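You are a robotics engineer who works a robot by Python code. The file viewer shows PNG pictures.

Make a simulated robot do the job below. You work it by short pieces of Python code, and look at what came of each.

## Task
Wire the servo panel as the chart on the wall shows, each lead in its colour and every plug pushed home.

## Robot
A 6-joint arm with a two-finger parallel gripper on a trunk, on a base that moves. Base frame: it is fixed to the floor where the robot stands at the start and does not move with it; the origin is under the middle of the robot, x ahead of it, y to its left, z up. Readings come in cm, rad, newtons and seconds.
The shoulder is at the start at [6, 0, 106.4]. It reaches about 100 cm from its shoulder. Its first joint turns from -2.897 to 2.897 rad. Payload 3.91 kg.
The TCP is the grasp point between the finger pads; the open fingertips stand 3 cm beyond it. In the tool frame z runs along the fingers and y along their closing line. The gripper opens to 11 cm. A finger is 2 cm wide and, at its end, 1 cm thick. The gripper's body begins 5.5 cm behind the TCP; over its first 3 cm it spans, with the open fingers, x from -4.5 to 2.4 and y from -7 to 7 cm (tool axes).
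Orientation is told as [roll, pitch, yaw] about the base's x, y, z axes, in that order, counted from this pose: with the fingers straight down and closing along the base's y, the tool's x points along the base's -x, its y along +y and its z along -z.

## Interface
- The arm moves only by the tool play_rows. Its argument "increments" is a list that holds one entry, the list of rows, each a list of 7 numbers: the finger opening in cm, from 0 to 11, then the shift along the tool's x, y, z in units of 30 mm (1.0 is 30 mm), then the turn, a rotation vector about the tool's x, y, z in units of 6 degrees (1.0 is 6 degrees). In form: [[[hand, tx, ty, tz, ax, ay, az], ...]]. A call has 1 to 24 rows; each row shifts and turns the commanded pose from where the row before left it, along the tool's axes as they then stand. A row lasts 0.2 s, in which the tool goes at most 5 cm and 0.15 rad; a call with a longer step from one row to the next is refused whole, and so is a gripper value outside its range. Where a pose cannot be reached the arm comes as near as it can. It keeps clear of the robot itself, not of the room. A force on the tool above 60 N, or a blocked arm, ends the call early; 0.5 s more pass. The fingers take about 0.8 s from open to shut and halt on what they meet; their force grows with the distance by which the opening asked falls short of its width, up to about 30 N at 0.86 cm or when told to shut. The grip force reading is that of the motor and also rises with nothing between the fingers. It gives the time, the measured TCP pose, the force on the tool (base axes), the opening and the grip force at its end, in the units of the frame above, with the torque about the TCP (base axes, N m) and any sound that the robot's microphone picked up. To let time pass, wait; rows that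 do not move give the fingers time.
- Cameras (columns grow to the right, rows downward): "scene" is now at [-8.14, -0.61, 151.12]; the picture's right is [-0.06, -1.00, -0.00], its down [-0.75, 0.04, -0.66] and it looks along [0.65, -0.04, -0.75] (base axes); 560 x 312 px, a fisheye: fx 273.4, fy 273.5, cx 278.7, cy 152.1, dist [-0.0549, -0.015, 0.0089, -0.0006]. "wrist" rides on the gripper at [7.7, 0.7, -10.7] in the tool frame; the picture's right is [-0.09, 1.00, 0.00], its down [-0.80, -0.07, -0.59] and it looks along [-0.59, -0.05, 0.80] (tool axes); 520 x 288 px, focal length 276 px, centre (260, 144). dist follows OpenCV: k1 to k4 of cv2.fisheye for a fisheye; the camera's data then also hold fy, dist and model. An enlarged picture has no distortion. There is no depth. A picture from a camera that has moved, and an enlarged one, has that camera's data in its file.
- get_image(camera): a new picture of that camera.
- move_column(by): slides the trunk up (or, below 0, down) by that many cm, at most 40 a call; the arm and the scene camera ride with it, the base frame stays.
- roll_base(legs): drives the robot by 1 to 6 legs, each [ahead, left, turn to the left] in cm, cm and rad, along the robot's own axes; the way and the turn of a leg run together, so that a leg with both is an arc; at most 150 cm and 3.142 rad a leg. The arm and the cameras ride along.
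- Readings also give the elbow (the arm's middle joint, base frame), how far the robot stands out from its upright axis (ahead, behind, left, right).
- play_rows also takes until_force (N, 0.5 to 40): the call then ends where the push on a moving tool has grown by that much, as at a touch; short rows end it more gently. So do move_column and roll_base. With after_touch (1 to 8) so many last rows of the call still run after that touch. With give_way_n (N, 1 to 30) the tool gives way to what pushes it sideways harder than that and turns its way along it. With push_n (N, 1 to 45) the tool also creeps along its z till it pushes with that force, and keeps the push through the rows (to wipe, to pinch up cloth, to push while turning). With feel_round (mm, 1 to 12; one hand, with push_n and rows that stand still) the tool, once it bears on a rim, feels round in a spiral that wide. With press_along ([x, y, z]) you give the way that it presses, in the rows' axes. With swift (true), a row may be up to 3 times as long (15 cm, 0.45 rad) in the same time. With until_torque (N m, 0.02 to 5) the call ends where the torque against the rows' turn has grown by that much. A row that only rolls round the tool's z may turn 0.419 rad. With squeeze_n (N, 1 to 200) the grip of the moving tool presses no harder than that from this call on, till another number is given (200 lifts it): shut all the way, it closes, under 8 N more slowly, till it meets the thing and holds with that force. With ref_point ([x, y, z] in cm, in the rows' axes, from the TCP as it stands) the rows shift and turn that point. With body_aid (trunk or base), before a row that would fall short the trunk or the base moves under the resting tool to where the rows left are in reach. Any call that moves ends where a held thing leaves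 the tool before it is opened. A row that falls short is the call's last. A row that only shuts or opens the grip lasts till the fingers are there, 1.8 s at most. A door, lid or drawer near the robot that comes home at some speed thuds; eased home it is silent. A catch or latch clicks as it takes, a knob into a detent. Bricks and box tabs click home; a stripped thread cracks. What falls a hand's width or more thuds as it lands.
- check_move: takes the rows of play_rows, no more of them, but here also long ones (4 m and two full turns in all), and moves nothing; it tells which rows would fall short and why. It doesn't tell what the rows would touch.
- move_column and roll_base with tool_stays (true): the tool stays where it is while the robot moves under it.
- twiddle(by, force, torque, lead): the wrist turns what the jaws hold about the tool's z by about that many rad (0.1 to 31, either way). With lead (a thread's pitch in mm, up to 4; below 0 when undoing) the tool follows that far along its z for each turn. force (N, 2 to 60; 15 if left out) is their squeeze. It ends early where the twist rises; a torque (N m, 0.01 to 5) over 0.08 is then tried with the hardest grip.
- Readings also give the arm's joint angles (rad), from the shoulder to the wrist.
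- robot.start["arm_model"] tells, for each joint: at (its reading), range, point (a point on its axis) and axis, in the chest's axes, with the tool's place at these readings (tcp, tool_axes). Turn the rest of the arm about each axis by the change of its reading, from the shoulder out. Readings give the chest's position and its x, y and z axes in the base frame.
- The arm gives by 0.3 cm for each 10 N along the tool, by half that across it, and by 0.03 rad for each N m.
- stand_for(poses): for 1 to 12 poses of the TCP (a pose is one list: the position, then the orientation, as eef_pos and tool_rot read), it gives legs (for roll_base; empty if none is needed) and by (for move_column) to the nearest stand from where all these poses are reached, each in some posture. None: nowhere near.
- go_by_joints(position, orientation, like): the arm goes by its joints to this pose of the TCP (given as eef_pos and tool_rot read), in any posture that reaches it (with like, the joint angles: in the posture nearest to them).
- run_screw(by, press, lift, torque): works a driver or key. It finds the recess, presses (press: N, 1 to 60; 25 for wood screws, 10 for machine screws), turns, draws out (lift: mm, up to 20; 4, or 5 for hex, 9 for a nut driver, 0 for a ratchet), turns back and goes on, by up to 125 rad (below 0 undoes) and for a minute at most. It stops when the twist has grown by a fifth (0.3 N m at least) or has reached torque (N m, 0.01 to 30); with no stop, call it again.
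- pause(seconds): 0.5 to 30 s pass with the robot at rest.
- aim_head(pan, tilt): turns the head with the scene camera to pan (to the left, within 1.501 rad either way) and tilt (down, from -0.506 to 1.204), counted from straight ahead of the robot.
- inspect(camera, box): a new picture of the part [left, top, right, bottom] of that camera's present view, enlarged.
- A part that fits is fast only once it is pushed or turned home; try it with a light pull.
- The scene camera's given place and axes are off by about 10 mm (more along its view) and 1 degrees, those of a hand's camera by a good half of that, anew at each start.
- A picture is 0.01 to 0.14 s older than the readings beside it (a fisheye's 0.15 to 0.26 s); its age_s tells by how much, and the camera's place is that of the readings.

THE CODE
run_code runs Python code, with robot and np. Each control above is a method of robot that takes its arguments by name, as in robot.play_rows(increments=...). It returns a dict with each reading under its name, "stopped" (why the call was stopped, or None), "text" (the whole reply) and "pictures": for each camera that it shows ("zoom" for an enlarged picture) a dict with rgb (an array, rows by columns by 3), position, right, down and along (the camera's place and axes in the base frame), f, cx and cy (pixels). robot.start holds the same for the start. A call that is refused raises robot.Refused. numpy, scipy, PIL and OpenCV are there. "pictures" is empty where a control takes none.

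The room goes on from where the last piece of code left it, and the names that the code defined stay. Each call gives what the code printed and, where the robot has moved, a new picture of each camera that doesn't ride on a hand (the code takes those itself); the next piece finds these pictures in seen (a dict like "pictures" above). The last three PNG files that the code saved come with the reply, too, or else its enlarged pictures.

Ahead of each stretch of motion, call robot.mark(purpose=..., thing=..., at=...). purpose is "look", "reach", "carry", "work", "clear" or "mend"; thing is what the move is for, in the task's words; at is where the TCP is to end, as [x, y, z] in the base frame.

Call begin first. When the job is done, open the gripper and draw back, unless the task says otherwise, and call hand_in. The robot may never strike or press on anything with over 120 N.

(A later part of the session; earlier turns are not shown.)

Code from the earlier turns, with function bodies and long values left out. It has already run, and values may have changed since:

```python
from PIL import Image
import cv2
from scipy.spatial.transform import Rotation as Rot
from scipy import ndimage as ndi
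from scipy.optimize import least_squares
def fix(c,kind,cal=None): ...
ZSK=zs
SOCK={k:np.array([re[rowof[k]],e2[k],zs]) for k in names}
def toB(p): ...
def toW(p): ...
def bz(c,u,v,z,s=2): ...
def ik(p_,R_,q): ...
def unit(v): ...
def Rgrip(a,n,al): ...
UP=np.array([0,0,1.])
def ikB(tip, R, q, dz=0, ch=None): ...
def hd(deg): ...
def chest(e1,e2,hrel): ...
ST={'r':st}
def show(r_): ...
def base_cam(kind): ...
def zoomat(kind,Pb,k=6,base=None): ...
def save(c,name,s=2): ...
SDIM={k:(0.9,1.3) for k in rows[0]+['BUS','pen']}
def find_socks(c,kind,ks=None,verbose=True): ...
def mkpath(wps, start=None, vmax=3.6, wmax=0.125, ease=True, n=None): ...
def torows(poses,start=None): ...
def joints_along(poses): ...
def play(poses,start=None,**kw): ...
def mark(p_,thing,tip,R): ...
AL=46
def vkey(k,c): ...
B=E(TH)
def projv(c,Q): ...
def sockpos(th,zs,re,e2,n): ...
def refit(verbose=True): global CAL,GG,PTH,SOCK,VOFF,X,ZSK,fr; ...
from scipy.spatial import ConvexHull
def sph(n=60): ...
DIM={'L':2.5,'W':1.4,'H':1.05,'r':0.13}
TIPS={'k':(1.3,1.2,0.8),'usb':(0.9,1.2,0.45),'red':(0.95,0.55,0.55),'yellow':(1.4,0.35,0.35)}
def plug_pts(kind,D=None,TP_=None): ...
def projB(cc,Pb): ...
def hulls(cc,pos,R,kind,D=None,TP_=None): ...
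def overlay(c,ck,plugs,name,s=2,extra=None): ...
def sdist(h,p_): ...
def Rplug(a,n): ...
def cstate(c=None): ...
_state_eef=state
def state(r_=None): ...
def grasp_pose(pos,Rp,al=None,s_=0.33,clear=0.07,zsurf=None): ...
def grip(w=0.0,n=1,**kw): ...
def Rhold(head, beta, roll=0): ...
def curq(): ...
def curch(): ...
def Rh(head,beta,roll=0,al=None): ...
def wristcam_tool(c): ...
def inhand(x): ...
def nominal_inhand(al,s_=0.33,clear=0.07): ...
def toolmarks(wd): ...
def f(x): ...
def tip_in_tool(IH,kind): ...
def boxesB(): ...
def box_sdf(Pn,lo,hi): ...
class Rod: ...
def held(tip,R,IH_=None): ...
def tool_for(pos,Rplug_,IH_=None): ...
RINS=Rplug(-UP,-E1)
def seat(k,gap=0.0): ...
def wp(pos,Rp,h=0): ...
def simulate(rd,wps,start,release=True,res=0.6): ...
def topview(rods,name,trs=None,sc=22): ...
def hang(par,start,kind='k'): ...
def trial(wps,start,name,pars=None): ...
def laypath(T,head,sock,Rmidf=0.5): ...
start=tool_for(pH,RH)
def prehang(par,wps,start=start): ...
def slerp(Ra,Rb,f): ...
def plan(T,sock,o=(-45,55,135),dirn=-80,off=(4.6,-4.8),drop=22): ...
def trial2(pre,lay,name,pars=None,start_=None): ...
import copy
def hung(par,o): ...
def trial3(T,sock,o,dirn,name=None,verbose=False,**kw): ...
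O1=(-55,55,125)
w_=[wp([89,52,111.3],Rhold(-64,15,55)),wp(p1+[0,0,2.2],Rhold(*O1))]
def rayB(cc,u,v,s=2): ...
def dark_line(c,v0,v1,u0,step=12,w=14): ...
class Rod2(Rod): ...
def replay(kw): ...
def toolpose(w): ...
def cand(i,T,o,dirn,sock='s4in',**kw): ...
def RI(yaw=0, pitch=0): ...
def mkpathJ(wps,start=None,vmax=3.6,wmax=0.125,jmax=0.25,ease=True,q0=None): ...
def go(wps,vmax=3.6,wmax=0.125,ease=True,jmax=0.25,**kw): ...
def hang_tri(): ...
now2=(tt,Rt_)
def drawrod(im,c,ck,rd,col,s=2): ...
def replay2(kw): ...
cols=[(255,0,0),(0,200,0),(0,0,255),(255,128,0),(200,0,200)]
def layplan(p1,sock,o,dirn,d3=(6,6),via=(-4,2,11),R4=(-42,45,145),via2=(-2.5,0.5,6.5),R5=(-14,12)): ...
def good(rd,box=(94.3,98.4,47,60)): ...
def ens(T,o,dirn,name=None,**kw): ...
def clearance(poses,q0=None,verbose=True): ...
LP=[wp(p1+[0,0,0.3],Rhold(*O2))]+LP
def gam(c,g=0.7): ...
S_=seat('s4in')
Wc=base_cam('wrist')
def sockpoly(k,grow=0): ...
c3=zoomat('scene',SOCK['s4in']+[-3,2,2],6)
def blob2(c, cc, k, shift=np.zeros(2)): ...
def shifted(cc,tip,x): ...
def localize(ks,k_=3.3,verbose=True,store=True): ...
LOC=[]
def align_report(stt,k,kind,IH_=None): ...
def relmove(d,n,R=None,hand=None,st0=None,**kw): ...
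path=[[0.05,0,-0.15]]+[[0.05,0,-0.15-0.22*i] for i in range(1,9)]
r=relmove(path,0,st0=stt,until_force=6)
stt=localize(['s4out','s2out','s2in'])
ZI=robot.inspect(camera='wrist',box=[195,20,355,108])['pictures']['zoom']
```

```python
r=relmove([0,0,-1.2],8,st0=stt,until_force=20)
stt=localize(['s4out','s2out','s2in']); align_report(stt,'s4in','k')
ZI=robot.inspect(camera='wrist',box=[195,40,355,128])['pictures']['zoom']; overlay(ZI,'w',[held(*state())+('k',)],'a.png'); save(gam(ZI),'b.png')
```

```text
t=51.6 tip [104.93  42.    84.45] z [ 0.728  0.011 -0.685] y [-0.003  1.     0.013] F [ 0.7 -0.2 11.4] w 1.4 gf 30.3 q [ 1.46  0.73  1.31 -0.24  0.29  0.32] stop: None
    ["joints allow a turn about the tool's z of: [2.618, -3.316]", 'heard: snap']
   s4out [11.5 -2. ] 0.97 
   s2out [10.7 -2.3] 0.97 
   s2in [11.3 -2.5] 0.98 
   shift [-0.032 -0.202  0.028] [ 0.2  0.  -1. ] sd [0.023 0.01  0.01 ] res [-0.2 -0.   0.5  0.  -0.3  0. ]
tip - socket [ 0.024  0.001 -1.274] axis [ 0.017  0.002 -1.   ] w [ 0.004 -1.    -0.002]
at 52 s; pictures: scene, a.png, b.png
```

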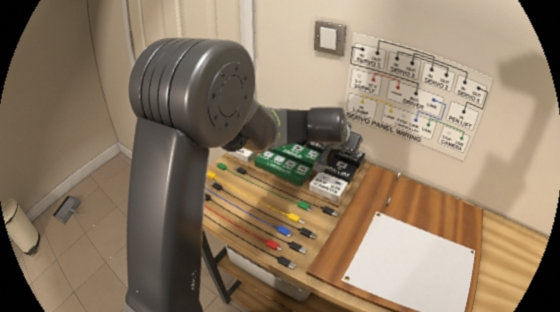

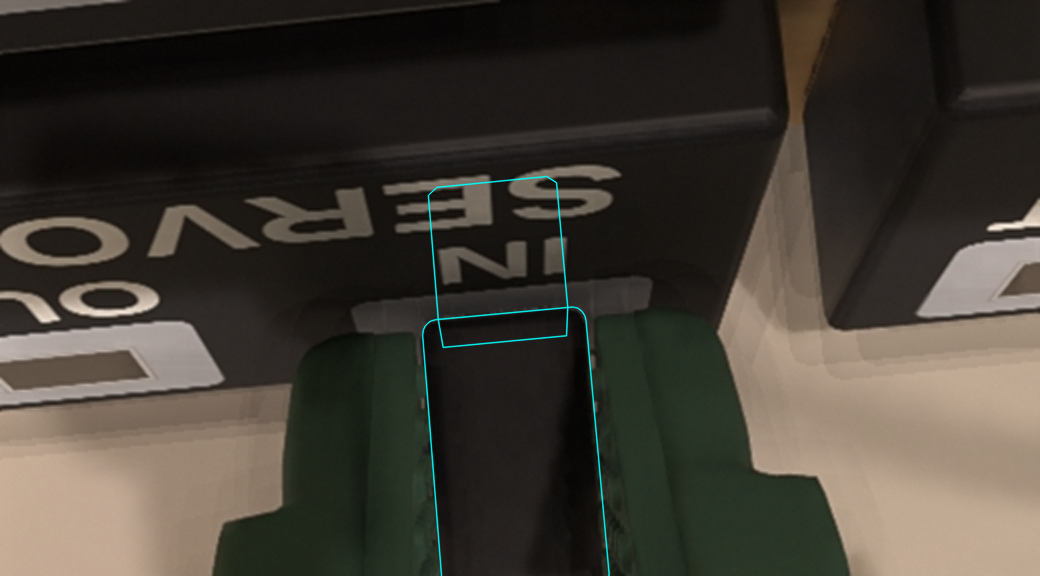

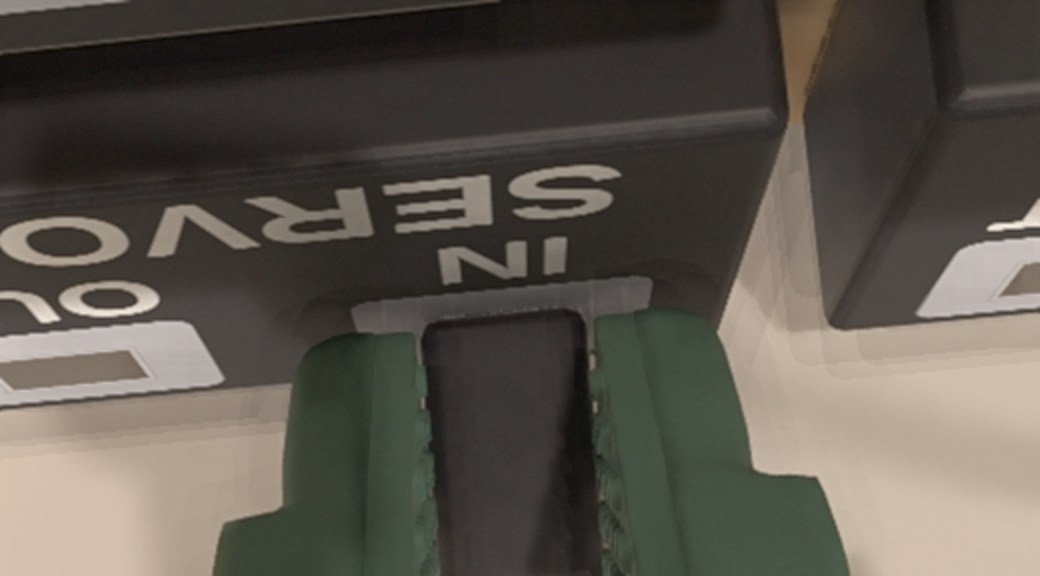

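```python
r=relmove([[0,0,.35],[0,0,.7],[0,0,.92],[0,0,1.0],[0,0,1.0],[0,0,1.0]],0,st0=stt)
stt=localize(['s4out','s2out','s2in'],verbose=False); align_report(stt,'s4in','k')
ZI=robot.inspect(camera='wrist',box=[195,40,355,128])['pictures']['zoom']; save(gam(ZI),'b.png')
```

```text
t=52.9 tip [105.    42.03  84.4 ] z [ 0.714  0.01  -0.7  ] y [-0.     1.     0.014] F [ 2.1  0.2 -8. ] w 1.4 gf 29.8 q [ 1.46  0.73  1.3  -0.22  0.33  0.29] stop: None
    ['mean force: [1.88, -0.84, -6.38]', "joints allow a turn about the tool's z of: [2.618, -3.316]"]
tip - socket [ 0.012  0.005 -1.263] axis [-0.002  0.003 -1.   ] w [ 0.002 -1.    -0.003]
at 53 s; pictures: scene, b.png
```

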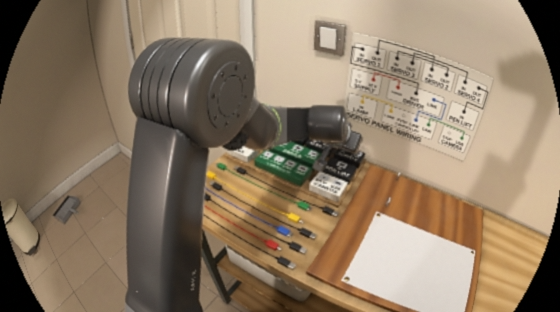

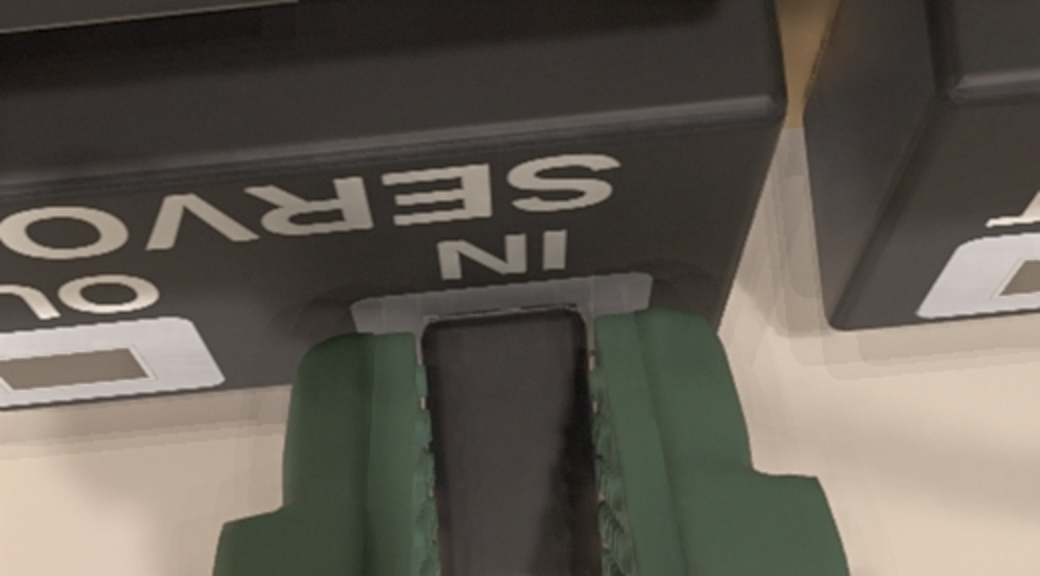

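```python
def release_path(stt,wd=2.5,back=3.5,up=1.5):
    t0,R0=stt
    return [(t0+[0,0,-0.1],R0,wd),(t0+[0,0,-0.2],R0,wd),(t0+[0,0,-0.25],R0,wd)],(t0-back*R0[:,2]+[0,0,up],R0,wd)
mark('clear','black lead',stt[0]+[-3,0,4],stt[1])
pre,w1=release_path(stt)
ST['hand']=2.5
Rn=Rgrip(hd(70),UP,AL)
ps=pre+mkpathJ([w1,([97,48,95],slerp(stt[1],Rn,.6),2.6),([96,53,95],Rn,2.8)],pre[-1][:2],vmax=3.0,wmax=0.135,jmax=0.3)
joints_along(ps); clearance(ps)
r=play(ps,stt)
Wc=base_cam('wrist'); save(gam(Wc),'b.png')
S=base_cam('scene'); c3=zoomat('scene',[99,52,87],5,S); save(gam(c3),'a.png')
```

```text
rows 23 ik ok True limit hit False min [ 1.43  0.56  0.88 -0.22  0.32  0.26] max [1.56 0.73 1.33 0.74 1.35 1.83] max step [0.01 0.06 0.05 0.07 0.13 0.1 ]
clearance {'cam': (3.2, [104.9, 41.8, 84.0]), 'body': (4.9, [104.9, 41.8, 84.0]), 'wrist': (8.0, [104.9, 41.8, 84.0]), 'fore': (11.3, [104.9, 41.8, 84.0])}
t=59.2 tip [95.91 53.15 95.31] z [ 0.245  0.655 -0.715] y [ 0.938 -0.347  0.004] F [ 0.5 -0.1 -0.1] w 2.78 gf 0.0 q [1.56 0.65 0.93 0.74 1.31 1.83] stop: None
    ["joints allow a turn about the tool's z of: [1.047, -4.712]"]
    err [-0.13  0.21  0.28] [ 0.005 -0.006 -0.005]
at 59 s; pictures: scene, b.png, a.png
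```

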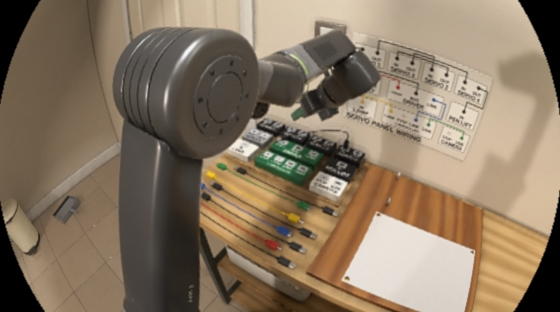

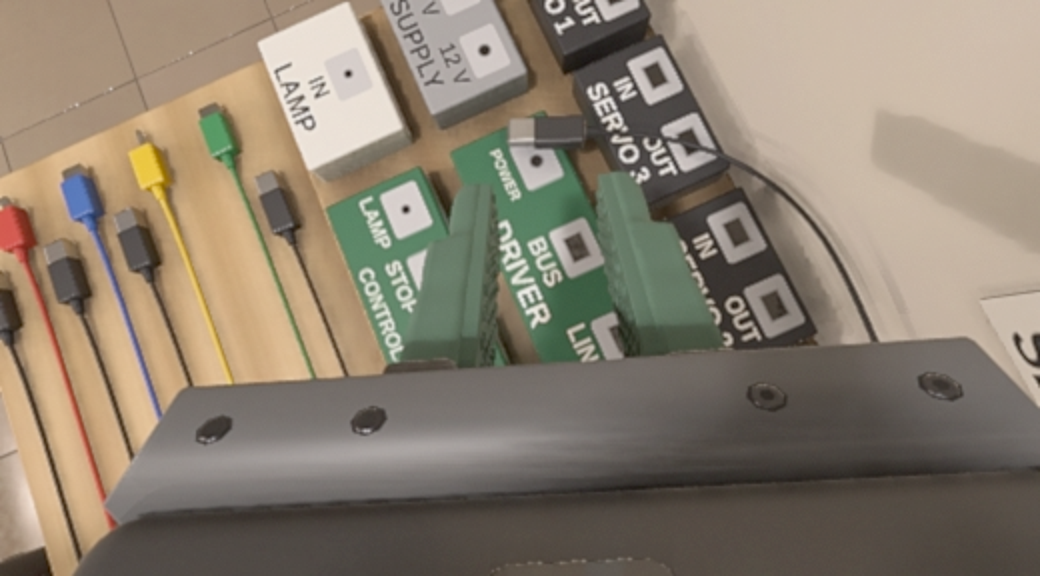

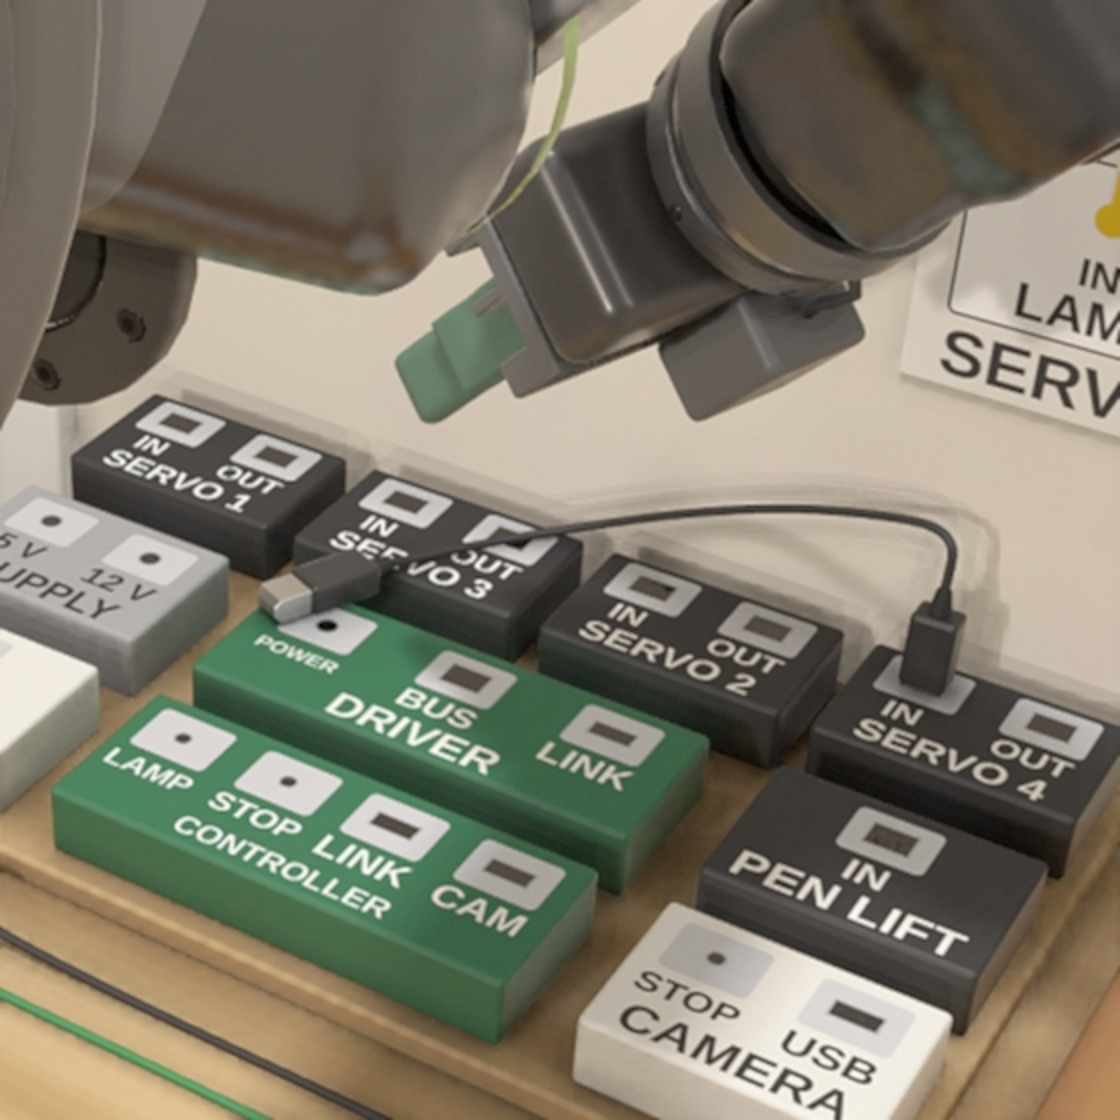

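```python
stt=localize(['cLAMP','12V','lampIN','BUS','s3in','s2in','s2out'],verbose=True)
def corrected(c,stt):
    tip,R=cstate(c); x=np.r_[stt[0]-tip,Rot.from_matrix(stt[1]@R.T).as_rotvec()]; return shifted(fix(c,'w'),tip,x)
ZL=zoomat('wrist',[99.5,58.7,83.9],6); save(gam(ZL),'a.png')
c3=zoomat('scene',[99.5,58.7,83.9],12); save(gam(c3),'b.png')
```

```text
cLAMP [-2.1 -6.2] 1.23 
   12V [-2.  -5.8] 1.23 
   lampIN [-1.6 -5.8] 1.22 
   BUS [-2.8 -6.4] 0.99 
   s3in [-2.6 -5.9] 0.98 
   s2in [-3.2 -6.4] 0.98 
   s2out [-3.5 -6.5] 0.98 
   shift [-0.005 -0.211  0.023] [-0.8  0.5  0.6] sd [0.034 0.031 0.027] res [ 0.  -0.2 -0.2  0.  -0.1 -0.   0.1  0.  -0.   0.2  0.1  0.2  0.1 -0.2]
at 59 s; pictures: a.png, b.png
```

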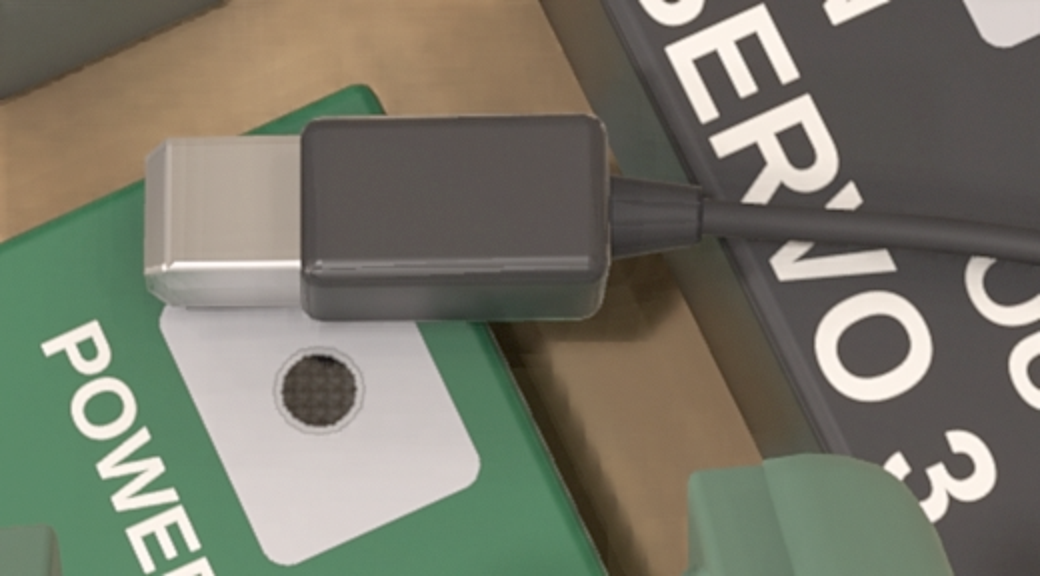

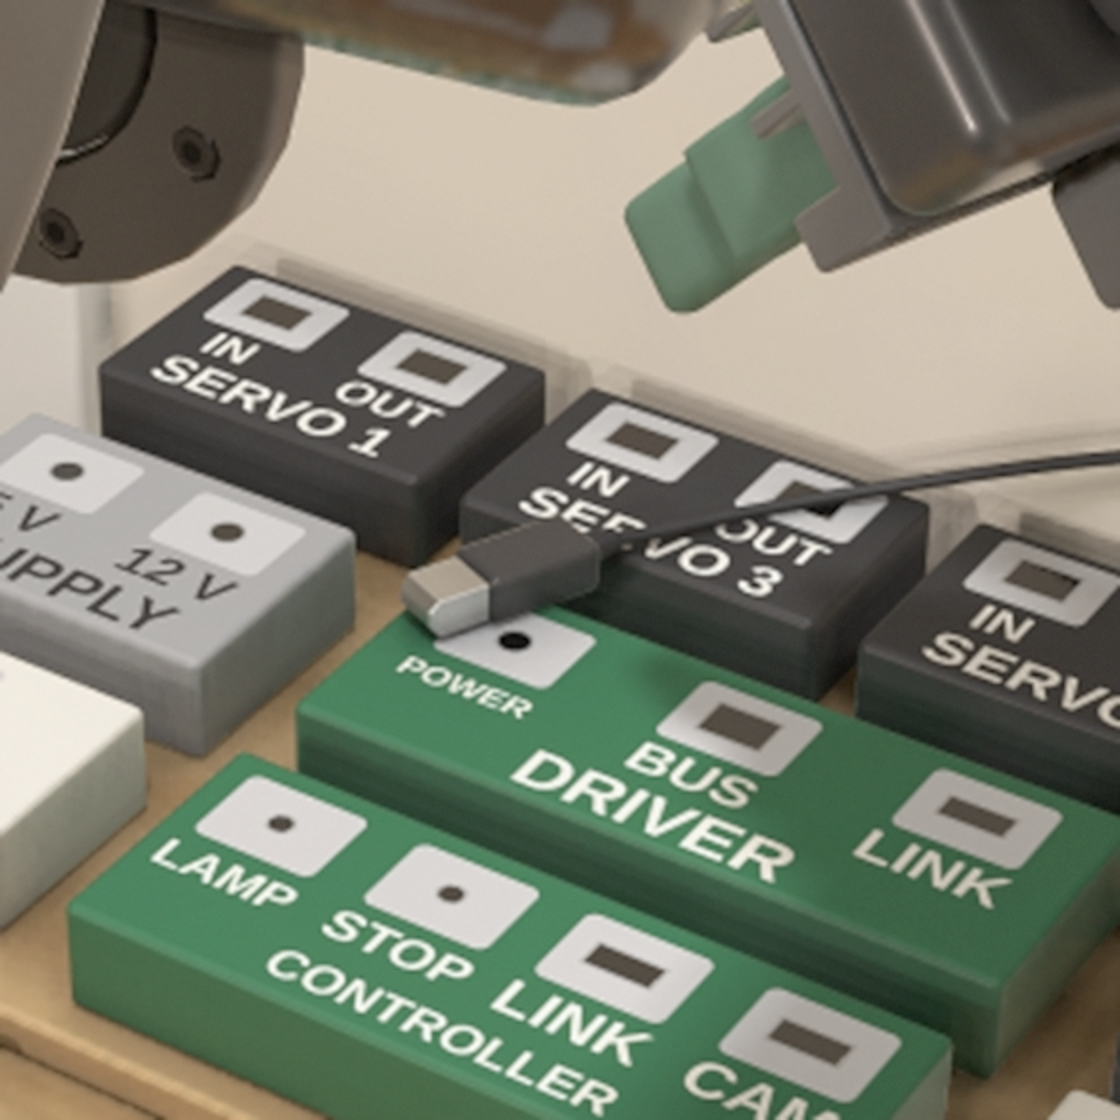

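```python
def finger_hulls(cc,stt,wd):
    t,R=stt; tcp=t-3*R[:,2]; h=wd/2-0.03; out=[]
    for sg in(-1,1):
        for (y1,z0,z1) in((1.1,0,3.05),(1.75,-5.5,0.8)):
            q=projB(cc,tcp+np.array([[x,sg*(h+y),z_] for x in(-1.03,1.03) for y in(0,y1) for z_ in(z0,z1)])@R.T); out.append(q[ConvexHull(q).vertices])
    q=projB(cc,tcp+np.array([[x,y,z_] for x in(-2.4,2.4) for y in(-5.8,5.8) for z_ in(-5.5,-8)])@R.T); out.append(q[ConvexHull(q).vertices])
    return out
def edge_pts(img,cc,pos,R,kind,occ,rng):
    hs=hulls(cc,pos,R,kind); out=[]; H_,W_=img.shape[:2]
    for i in(0,1):
        h=hs[i]; seg=np.roll(h,-1,0)-h; L=np.linalg.norm(seg,axis=1); cum=np.r_[0,np.cumsum(L)]; ss=np.arange(0,cum[-1],max(3,cum[-1]/70))
        j=np.searchsorted(cum,ss,'right')-1; p_=h[j]+seg[j]*((ss-cum[j])/L[j])[:,None]; nr=np.c_[seg[j,1],-seg[j,0]]/L[j,None]
        m=(L[j]>5)&(p_.min(1)>rng+2)&(p_[:,0]<W_-rng-2)&(p_[:,1]<H_-rng-2)
        if i==1: m&=sdist(hs[0],p_)>2
        else:
            m&=sdist(hs[2],p_)>2
            if (toB(cc['position'])-pos)@R[:,0]>DIM['L']/2: m&=sdist(hs[1],p_)>2
        for o in occ: m&=sdist(o,p_)>3
        ts=np.arange(-rng,rng+.01,.25)
        for q,n_ in zip(p_[m],nr[m]):
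            tv=np.array([-n_[1],n_[0]]); xy=q+ts[:,None]*n_
            col=sum(np.stack([ndi.map_coordinates(img[...,k],[xy[:,1]+e*tv[1]-.5,xy[:,0]+e*tv[0]-.5],order=1,mode='nearest') for k in range(3)],1) for e in(-1.5,0,1.5))/3
            g=np.linalg.norm(np.gradient(ndi.gaussian_filter1d(col,2,axis=0),axis=0),axis=1)*4; k=(g*np.exp(-.5*(ts/(rng*.8))**2)).argmax()
            if 0<k<len(ts)-1 and g[k]>3: out.append((i,xy[k],min(1,g[k]/15)))
    return out
def fit_plug(views,pos,R,kind,prior=(1,1,.3,.2,.2,.2),rngs=(10,6,3,2),posefn=None,verbose=True):
    # views: (picture, corrected camera, occluders, weight); turns about the plug's own axes
    pos0,R0=np.array(pos,float),R.copy(); x=np.zeros(6); pr=np.array(prior,float)
    pf=posefn or (lambda x:(pos0+x[:3],R0@Rot.from_rotvec(x[3:]).as_matrix()))
    imgs=[gam(v[0],.6).astype(float) for v in views]
    for rng in rngs:
        E_=[edge_pts(im,v[1],*pf(x),kind,v[2],rng) for im,v in zip(imgs,views)]
        G=[[(np.array([e[1] for e in l if e[0]==i]),np.array([e[2] for e in l if e[0]==i])) for i in(0,1)] for l in E_]
        def f(x):
            o=[x/pr]
            for v,g in zip(views,G):
                hs=hulls(v[1],*pf(x),kind)
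                for i in(0,1):
                    if len(g[i][0]): o.append(sdist(hs[i],g[i][0])*g[i][1]*v[3]/1.5)
            return np.concatenate(o)
        so=least_squares(f,x,loss='cauchy',f_scale=max(rng/5,0.5),x_scale=np.minimum(pr,[.1,.1,.1,.05,.05,.05]),max_nfev=15); x=so.x
    p_,R=pf(x)
    if verbose: print('fit n',[len(l) for l in E_],'rms',round(float(np.sqrt(np.median(so.fun[6:]**2))*1.5),2),pinfo(p_,R))
    return p_,R
def pinfo(p_,R):
    a=R[:,0]; return 'pos %s head %.1f pitch %.1f roll %.1f'%(p_.round(2),np.degrees(np.arctan2(a[1],a[0])),np.degrees(np.arcsin(-a[2])),np.degrees(np.arctan2(R[2,1],R[2,2])))
def ov(c,cc,plugs,name=None,s=2,extra=None):
    im=cv2.resize(gam(c),None,fx=s,fy=s,interpolation=cv2.INTER_CUBIC).copy()
    for pos,R,kind in plugs:
        for h in hulls(cc,pos,R,kind): cv2.polylines(im,[((h*s-.5)*16).astype(np.int32)],True,(0,255,255),1,cv2.LINE_AA,4)
    for poly in extra or []: cv2.polylines(im,[((projB(cc,poly)*s-.5)*16).astype(np.int32)],True,(255,0,255),1,cv2.LINE_AA,4)
    if name: Image.fromarray(im).save(name)
    return im
def scene_cc(c,ks):
    cc=fix(c,'s'); d=[]
    for k in ks:
        b=blob2(c,cc,k)
        if b is not None and 0.7<b[1]<1.5 and not b[2]: d.append(b[0]-projB(cc,SOCK[k])[0])
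    if d: m=np.median(d,0); cc['cx']+=m[0]; cc['cy']+=m[1]; print('scene shift',m.round(1),len(d))
    return cc
def guess(cc,tip_px,rear_px,z):
    a=bz(cc,*tip_px,z); b=bz(cc,*rear_px,z); u=unit(a-b); return b+u*DIM['L']/2,Rplug(u,UP)
cw=corrected(ZL,stt); cs=scene_cc(c3,['s1in','s1out','BUS','12V','cLAMP','s3in'])
p0,R0=guess(cw,(148,220),(606,215),ZSK+.52)
pL,RL=fit_plug([(ZL,cw,[],1),(c3,cs,[],1)],p0,R0,'k')
ov(ZL,cw,[(pL,RL,'k')],'a.png'); ov(c3,cs,[(pL,RL,'k')],'b.png')
```

```text
scene shift [-2.  -0.7] 6
fit n [108, 70] rms 0.33 pos [99.17 59.33 83.93] head 155.5 pitch -1.1 roll 1.3
at 59 s; pictures: a.png, b.png
```

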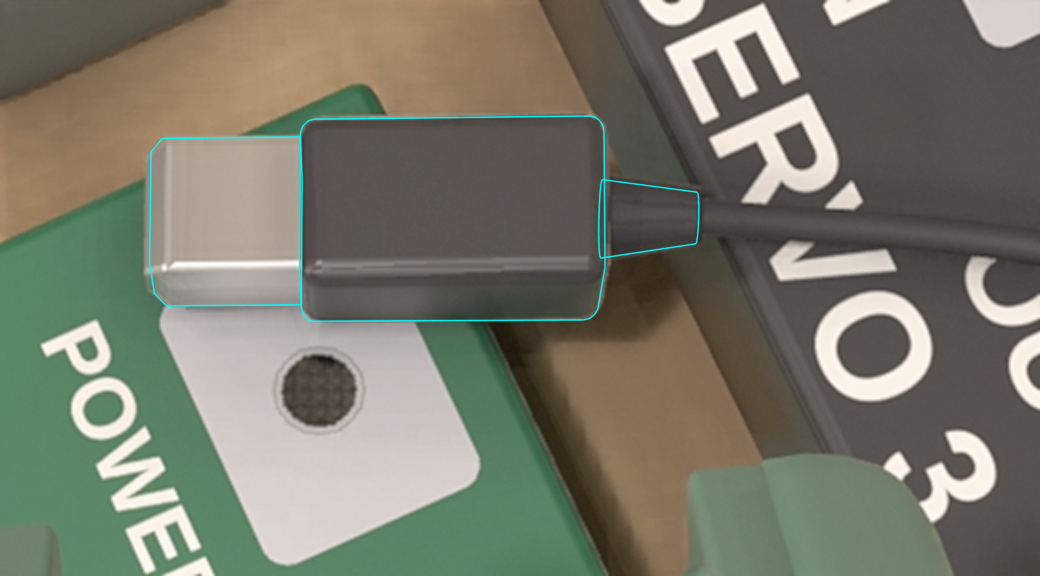

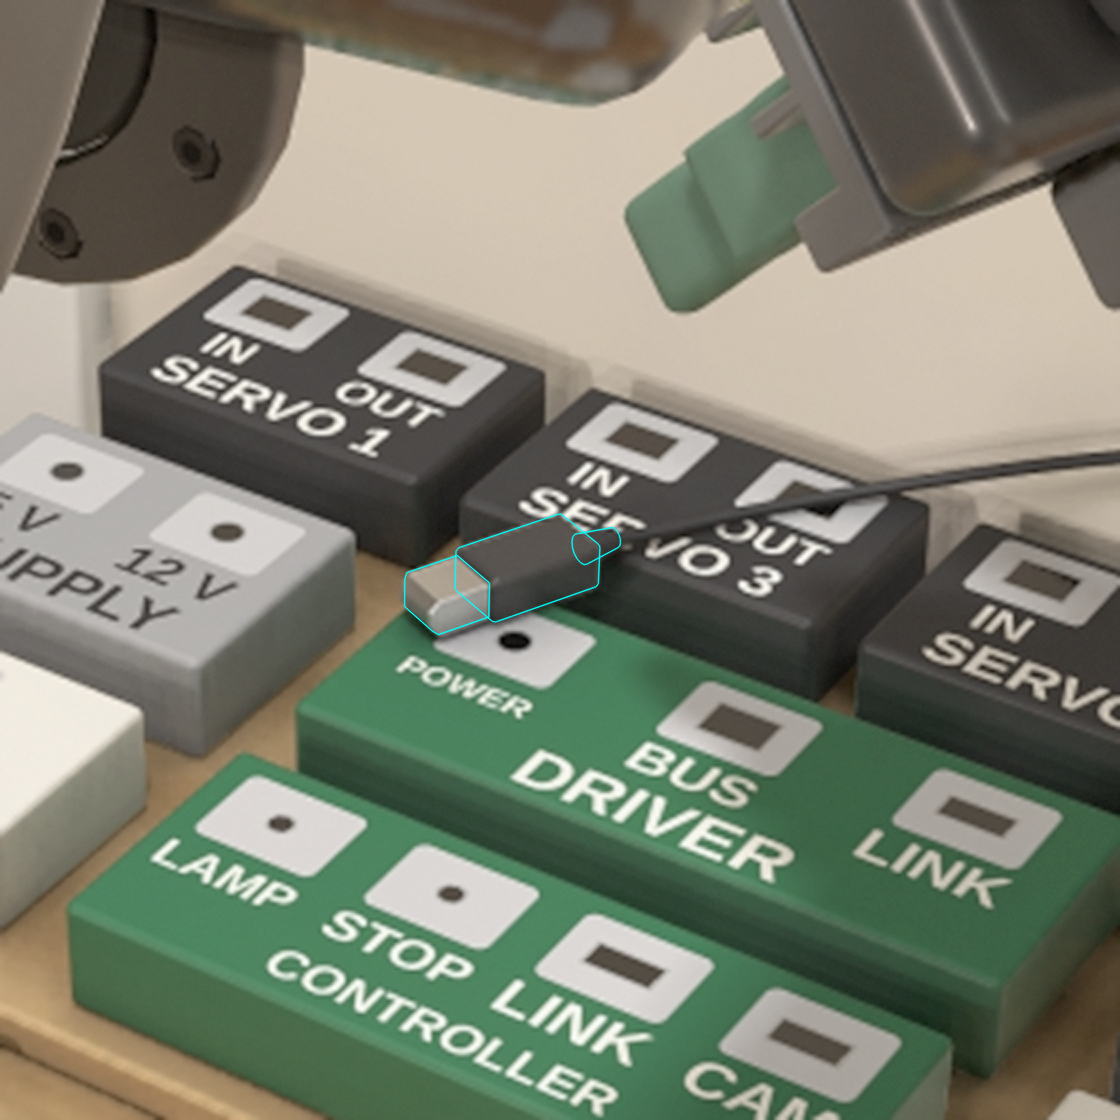

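```python
BIAS=np.array([-0.04,-0.17,0.03])
def state(r_=None):
    t,R=_state_eef(r_) if r_ is not None else cstate()
    return t+BIAS,R
def go(wps,vmax=3.6,wmax=0.125,ease=True,jmax=0.25,st0=None,minclear=0.8,**kw):
    s0=st0 or state(); ps=mkpathJ(wps,s0,vmax,wmax,jmax,ease)
    assert joints_along(ps)
    w_=clearance(ps); assert min(v[0] for v in w_.values())>minclear
    return play(ps,s0,**kw)
RLf=Rplug(hd(155.5),UP); pLf=np.r_[pL[:2],ZSK+DIM['H']/2]
tg,Rg=grasp_pose(pLf,RLf,al=90,s_=0.0)
mark('mend','black lead free plug',tg,Rg)
r=go([((stt[0]+tg)/2+[0,0,3],slerp(stt[1],Rg,.6),2.7),(tg+[0,0,2.8],Rg,2.7)],vmax=2.5,wmax=0.14,jmax=0.3,st0=stt)
stt=localize(['s3in','s3out','s1out','s2in','12V','BUS','s1in'])
ZL=zoomat('wrist',pL,3.5); cw=corrected(ZL,stt); ov(ZL,cw,[(pL,RL,'k')],'a.png')
print(stt[0]-tg)
```

```text
rows 13 ik ok True limit hit False min [ 1.22  0.65  0.5  -0.    1.31  0.78] max [1.56 0.98 0.93 0.74 1.71 1.83] max step [0.03 0.03 0.06 0.07 0.07 0.1 ]
clearance {'cam': (10.6, [96.3, 53.9, 94.9]), 'body': (3.1, [98.0, 57.0, 91.0]), 'wrist': (3.6, [98.7, 58.4, 88.1]), 'fore': (5.9, [98.3, 57.7, 89.7])}
t=62.2 tip [99.21 59.61 86.35] z [-0.003 -0.002 -1.   ] y [ 0.411  0.911 -0.003] F [-0.3 -0.3  0.3] w 2.71 gf 0.0 q [ 1.22  0.98  0.53 -0.    1.63  0.78] stop: None
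    ["joints allow a turn about the tool's z of: [2.094, -3.665]"]
    err [-0.1   0.17 -0.04] [0.    0.006 0.007]
   s3in [-70.3  29. ] 1.85 REJ
   s3out [ 5.4 -6. ] 1.35 REJ
   s1out [ 8.  -6.3] 1.01 
   s2in [ -6.  -10.8] 1.22 REJ
   12V not found
   BUS [ 6.1 -4.4] 1.0 
   s1in [ 8.8 -7.5] 1.01 
   shift [ 0.029 -0.176  0.024] [ 0.9 -0.5 -2.8] sd [0.015 0.022 0.022] res [-0.2  0.1  0.  -0.1  0.1  0.1]
[-0.033  0.168  2.751]
at 62 s; pictures: scene, a.png
```

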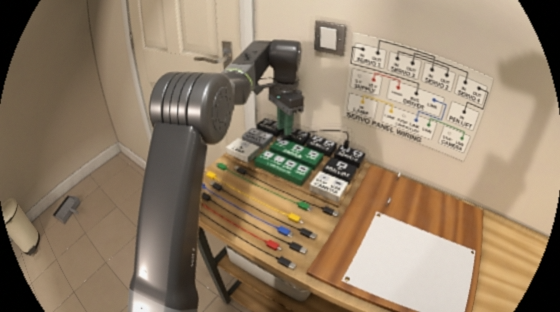

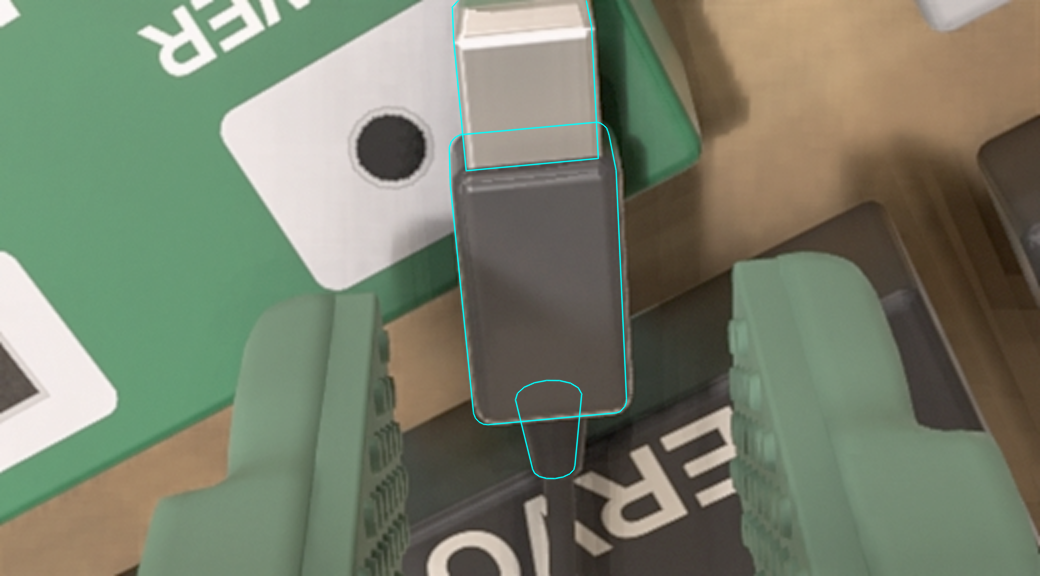

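```python
HIST=[w_[0],tool_for(np.array([100.217,53.531,107.008]),Rhold(*O1))+(0,)]
def full_replay(kw,log=False):
    rd=Rod2(**kw)
    for i in range(25): rd.step(*held(*start),damp=0.01)
    simulate(rd,HIST,start,release=False,res=1.0); n1=np.degrees(np.arctan2(rd.Re[1,2],rd.Re[0,2]))%360; t1=rd.pc+2.53*rd.Re[:,0]
    simulate(rd,[now2+(0,)],HIST[-1][:2],release=False,res=1.0); n2=np.degrees(np.arctan2(rd.Re[1,2],rd.Re[0,2]))%360; t2=rd.pc+2.53*rd.Re[:,0]
    simulate(rd,LP[:4],now2,release=False); mid=rd.info(); rm=copy.deepcopy(rd)
    simulate(rd,LP[4:],LP[3][:2])
    print(kw,'\n   ',t1.round(1),round(n1),t2.round(1),round(n2),'| mid',mid,'| end',rd.info()); return rd,rm
print('obs 99.8 58.6 84.6 161; 97.9 59 85.3 182; end 99.2 59.3 head 155')
S=base_cam('scene'); c3=zoomat('scene',[101,50,86],6,S); ima=ov(c3,fix(c3,'s'),[]); RR=[]
for kw,col in zip([dict(fr=50,EI=160,k0=100,N=15,mp=100),dict(fr=30,EI=110,k0=100,N=15,mp=45),dict(fr=60,EI=120,k0=100,N=15,mp=100,mu=1),dict(fr=25,EI=110,k0=100,N=15,mp=45,gj=.3,mu=.5),dict(fr=20,EI=70,k0=100,N=15,mp=20)],cols):
    rd,rm=full_replay(kw); RR.append(rd); drawrod(ima,c3,'s',rd,col)
save(ima,'a.png',1); topview(RR,'b.png')
```

```text
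obs 99.8 58.6 84.6 161; 97.9 59 85.3 182; end 99.2 59.3 head 155
{'fr': 50, 'EI': 160, 'k0': 100, 'N': 15, 'mp': 100} 
    [99.3 56.9 85.1] 148 [96.4 58.3 85.1] 181 | mid pos [94.3 57.2 85.2] head 18 pitch 34 roll 151 | end pos [95.3 55.5 83.9] head 76 pitch -0 roll -180
{'fr': 30, 'EI': 110, 'k0': 100, 'N': 15, 'mp': 45} 
    [99.2 57.3 85.3] 149 [96.4 58.6 85.2] 185 | mid pos [94.2 57.7 85.3] head 13 pitch 35 roll 147 | end pos [95.5 55.9 83.9] head 72 pitch -0 roll -180
{'fr': 60, 'EI': 120, 'k0': 100, 'N': 15, 'mp': 100, 'mu': 1} 
    [99.3 56.7 85. ] 146 [96.9 58.3 85. ] 163 | mid pos [96.4 58.2 85.9] head -53 pitch 73 roll 125 | end pos [99.8 56.7 83.7] head 152 pitch -3 roll 9
{'fr': 25, 'EI': 110, 'k0': 100, 'N': 15, 'mp': 45, 'gj': 0.3, 'mu': 0.5} 
    [98.7 57.2 85.2] 154 [96.1 58.4 85.1] 181 | mid pos [93.5 56.2 83.9] head 42 pitch -1 roll 179 | end pos [93.4 55.4 83.3] head 90 pitch -1 roll 135
{'fr': 20, 'EI': 70, 'k0': 100, 'N': 15, 'mp': 20} 
    [99.1 57.3 85.3] 150 [96.6 58.6 85.3] 182 | mid pos [93.9 57.4 84.3] head 24 pitch 5 roll 136 | end pos [95.3 56.5 84. ] head 69 pitch -5 roll -180
at 62 s; pictures: a.png, b.png
```

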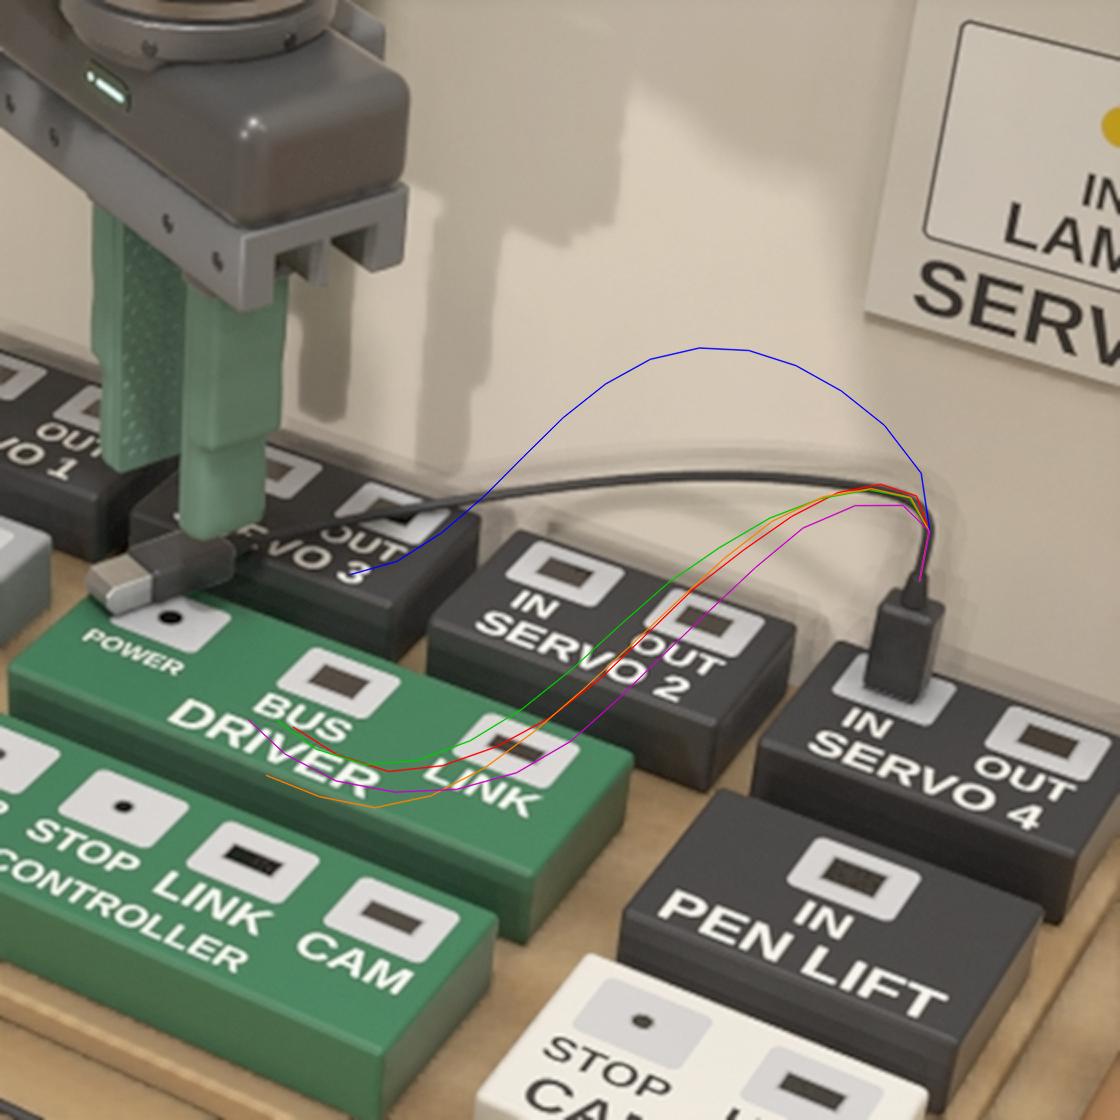

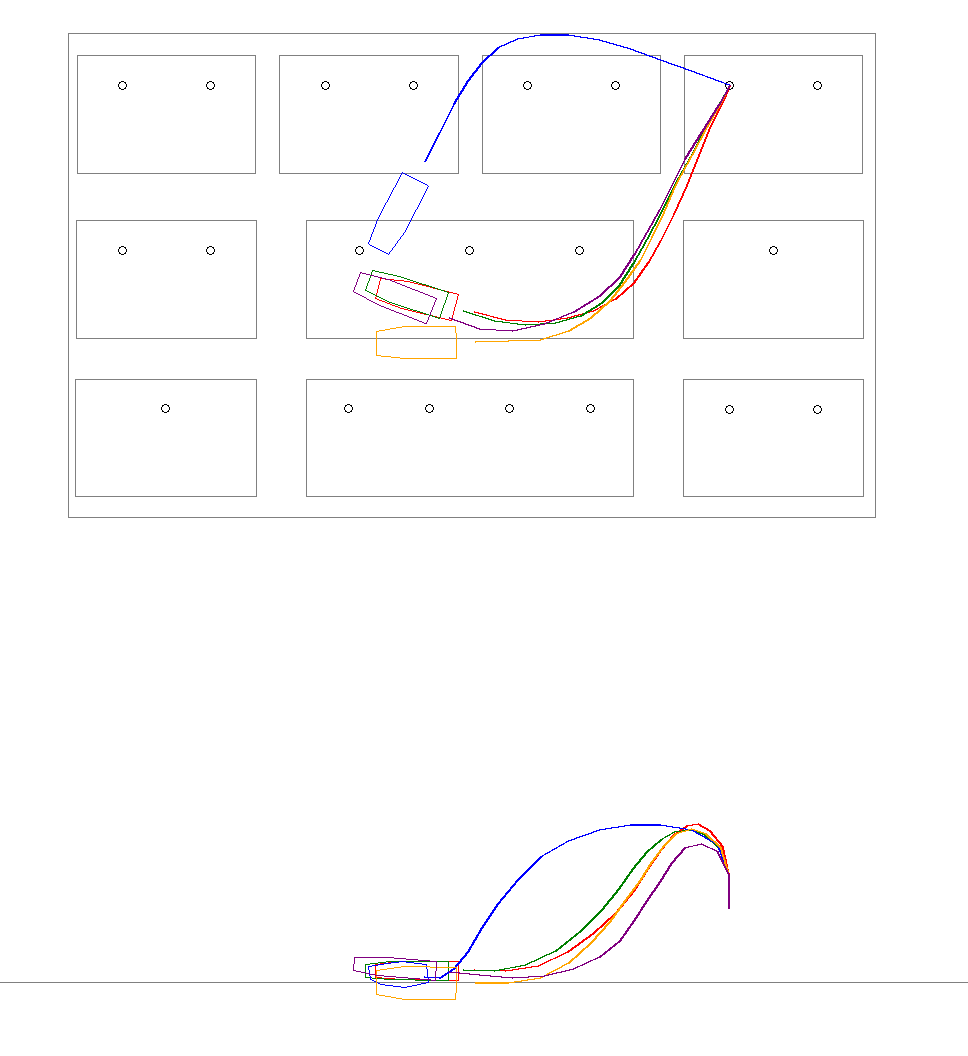

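```python
tg,Rg=grasp_pose(pLf,RLf,al=90,s_=0.0,clear=0.12)
r=go([(tg+[0,0,1.2],Rg,2.6),(tg,Rg,2.4)],vmax=0.9,st0=stt,until_force=3)
r=grip(0.0)
stt=localize(['s1out','BUS','s1in','s2in','s3out'])
ZL=zoomat('wrist',pL,3.5); cw=corrected(ZL,stt)
pG,RG=fit_plug([(ZL,cw,finger_hulls(cw,stt,1.42),1)],pLf,RLf,'k',prior=(.3,.3,.03,.02,.03,.05)); ov(ZL,cw,[(pG,RG,'k')],'a.png')
print(stt[0]-tg, stt[1].T@(pG-stt[0]))
```

```text
rows 5 ik ok True limit hit False min [ 1.22  0.98  0.53 -0.    1.56  0.77] max [1.22 0.98 0.6  0.   1.63 0.78] max step [0.   0.   0.02 0.   0.02 0.  ]
clearance {'cam': (12.7, [99.2, 59.3, 83.5]), 'body': (3.4, [99.2, 59.4, 85.8]), 'wrist': (3.7, [99.2, 59.4, 85.8]), 'fore': (6.4, [99.2, 59.4, 85.8])}
t=64.4 tip [99.18 59.16 83.53] z [ 0.004 -0.005 -1.   ] y [ 0.412  0.911 -0.003] F [ 0.4 -0.3  0.1] w 2.77 gf 0.1 q [ 1.22  0.98  0.6  -0.01  1.55  0.78] stop: None
    ["joints allow a turn about the tool's z of: [2.094, -3.665]"]
    err [-0.03 -0.2   0.01] [-0.006 -0.001  0.006]
t=64.7 tip [99.2 59.3 83.6] z [ 0.004 -0.005 -1.   ] y [ 0.412  0.911 -0.003] F [-0.4  0.  -0.1] w 1.41 gf 29.9 q [ 1.22  0.98  0.6  -0.01  1.56  0.78] stop: None
    ['mean force: [-0.16, -0.44, -0.17]', "joints allow a turn about the tool's z of: [2.094, -3.665]"]
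   s1out [10.1 -8.8] 1.02 
   BUS [ 4.1 -9. ] 1.02 
   s1in [ 12.8 -10.2] 1.02 
   s2in [  1.9 -48.3] 1.41 REJ
   s3out [-11.7 -44.4] 1.51 REJ
   shift [ 0.124 -0.203 -0.014] [ 0.1 -0.1 -0.4] sd [0.011 0.015 0.019] res [-0.2  0.1  0.1  0.   0.1 -0.1]
fit n [24] rms 0.18 pos [99.09 59.26 83.87] head 155.8 pitch 6.9 roll 0.4
[-0.028 -0.13  -0.046] [ 0.072  0.033 -0.44 ]
at 65 s; pictures: scene, a.png
```

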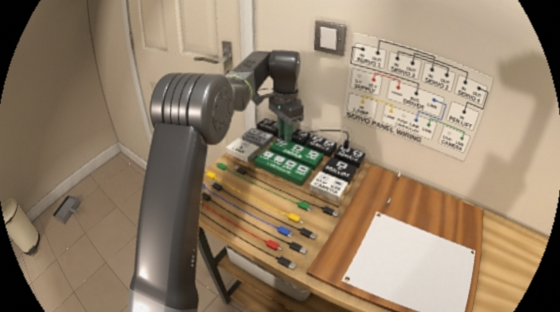

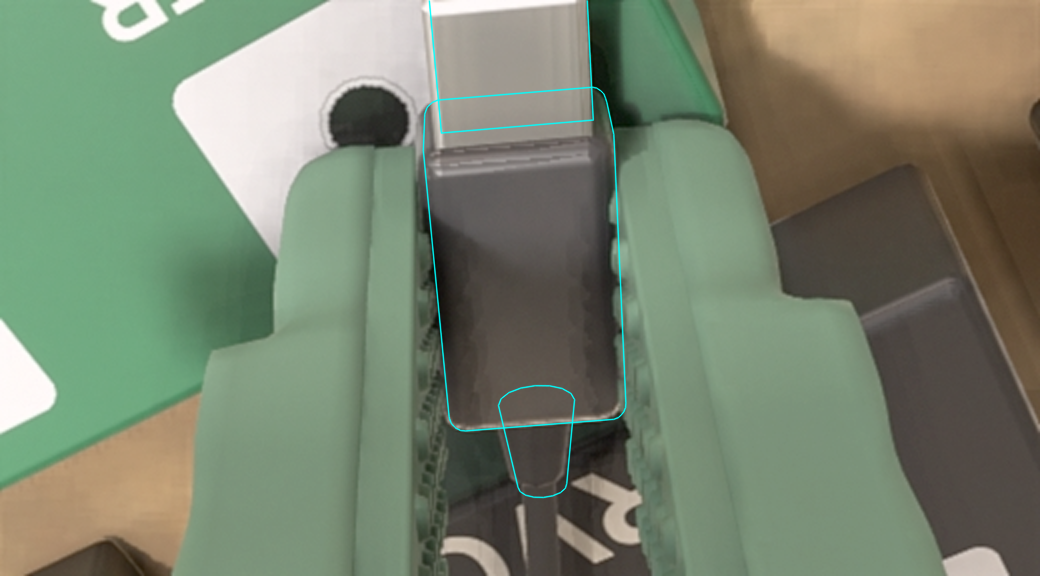

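```python
_torows=torows
def torows(poses,start=None):
    out=_torows(poses,start); hs=[r_[0] for r_ in out]; cur=ST['hand']
    # no tiny changes of the opening: go to the end of each ramp in one step
    for i,r_ in enumerate(out):
        j=i
        while j+1<len(hs) and abs(hs[j+1]-hs[j])>1e-3 and abs(hs[i]-cur)>1e-3 and (hs[j+1]-hs[j])*(hs[i]-cur)>0: j+=1
        if i>0 and abs(hs[i]-hs[i-1])>1e-3 and min(hs[i-1],cur)-1e-3<=hs[i]<=max(hs[i-1],cur)+1e-3: r_[0]=cur; continue
        if abs(hs[j]-cur)>1e-3: cur=hs[j]
        r_[0]=round(cur,2)
    return out
ST['hand']=0.0
HN=98
pN=np.array([96.3,58.2,ZSK+DIM['H']/2]); RN=Rplug(hd(HN),UP)
tg2,Rg2=grasp_pose(pN,RN,al=90,s_=0.0,clear=0.1)
mark('mend','black lead free plug',tg2,Rg2)
r=go([(stt[0]+[-0.4,0,0.6],slerp(stt[1],Rg2,.1),0),(tg2+[0.4,0.1,0.7],slerp(stt[1],Rg2,.9),0),(tg2+[0,0,0.05],Rg2,0)],vmax=0.7,wmax=0.13,st0=stt)
stt=localize(['s3in','s3out','s1out','s2in','12V','BUS','cLAMP','cSTOP','dLINK','cLINK'])
print(stt[0]-tg2)
Wc=base_cam('wrist'); save(gam(Wc),'b.png')
S=base_cam('scene'); c3=zoomat('scene',[99,52,86],6,S); save(gam(c3),'a.png')
```

```text
rows 10 ik ok True limit hit False min [ 1.22  0.9   0.6  -0.01  1.48  0.78] max [ 1.22  0.98  0.76 -0.    1.56  1.78] max step [0.   0.01 0.02 0.   0.02 0.13]
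clearance {'cam': (10.0, [96.3, 58.2, 83.5]), 'body': (3.6, [99.0, 59.2, 83.7]), 'wrist': (4.0, [99.0, 59.2, 83.7]), 'fore': (6.6, [99.0, 59.2, 83.7])}
t=67.2 tip [96.32 58.23 83.56] z [-0.     0.001 -1.   ] y [0.991 0.134 0.   ] F [0.4 0.  1. ] w 1.41 gf 30.4 q [1.22 0.9  0.76 0.   1.48 1.78] stop: None
    ["joints allow a turn about the tool's z of: [1.222, -4.712]"]
    err [ 0.09  0.07 -0.05] [ 0.003 -0.001 -0.004]
   s3in [  6.  -13.6] 1.02 
   s3out [  5.  -11.2] 1.01 
   s2in [3.7 6.5] 1.53 REJ
   BUS [ 17.  -16.3] 0.93 REJ
   cLAMP [  3.6 -11.9] 1.34 
   cSTOP [  3.  -10.1] 1.32 
   dLINK not found
   cLINK [ 2.6 -9.3] 1.04 
   shift [-0.063 -0.191  0.087] [-0.5 -0.6 -0.6] sd [0.011 0.008 0.012] res [-0.1  0.3  0.1 -0.  -0.5 -0.3  0.2 -0.3  0.5  0.5]
[0.071 0.054 0.058]
at 67 s; pictures: scene, b.png, a.png
```

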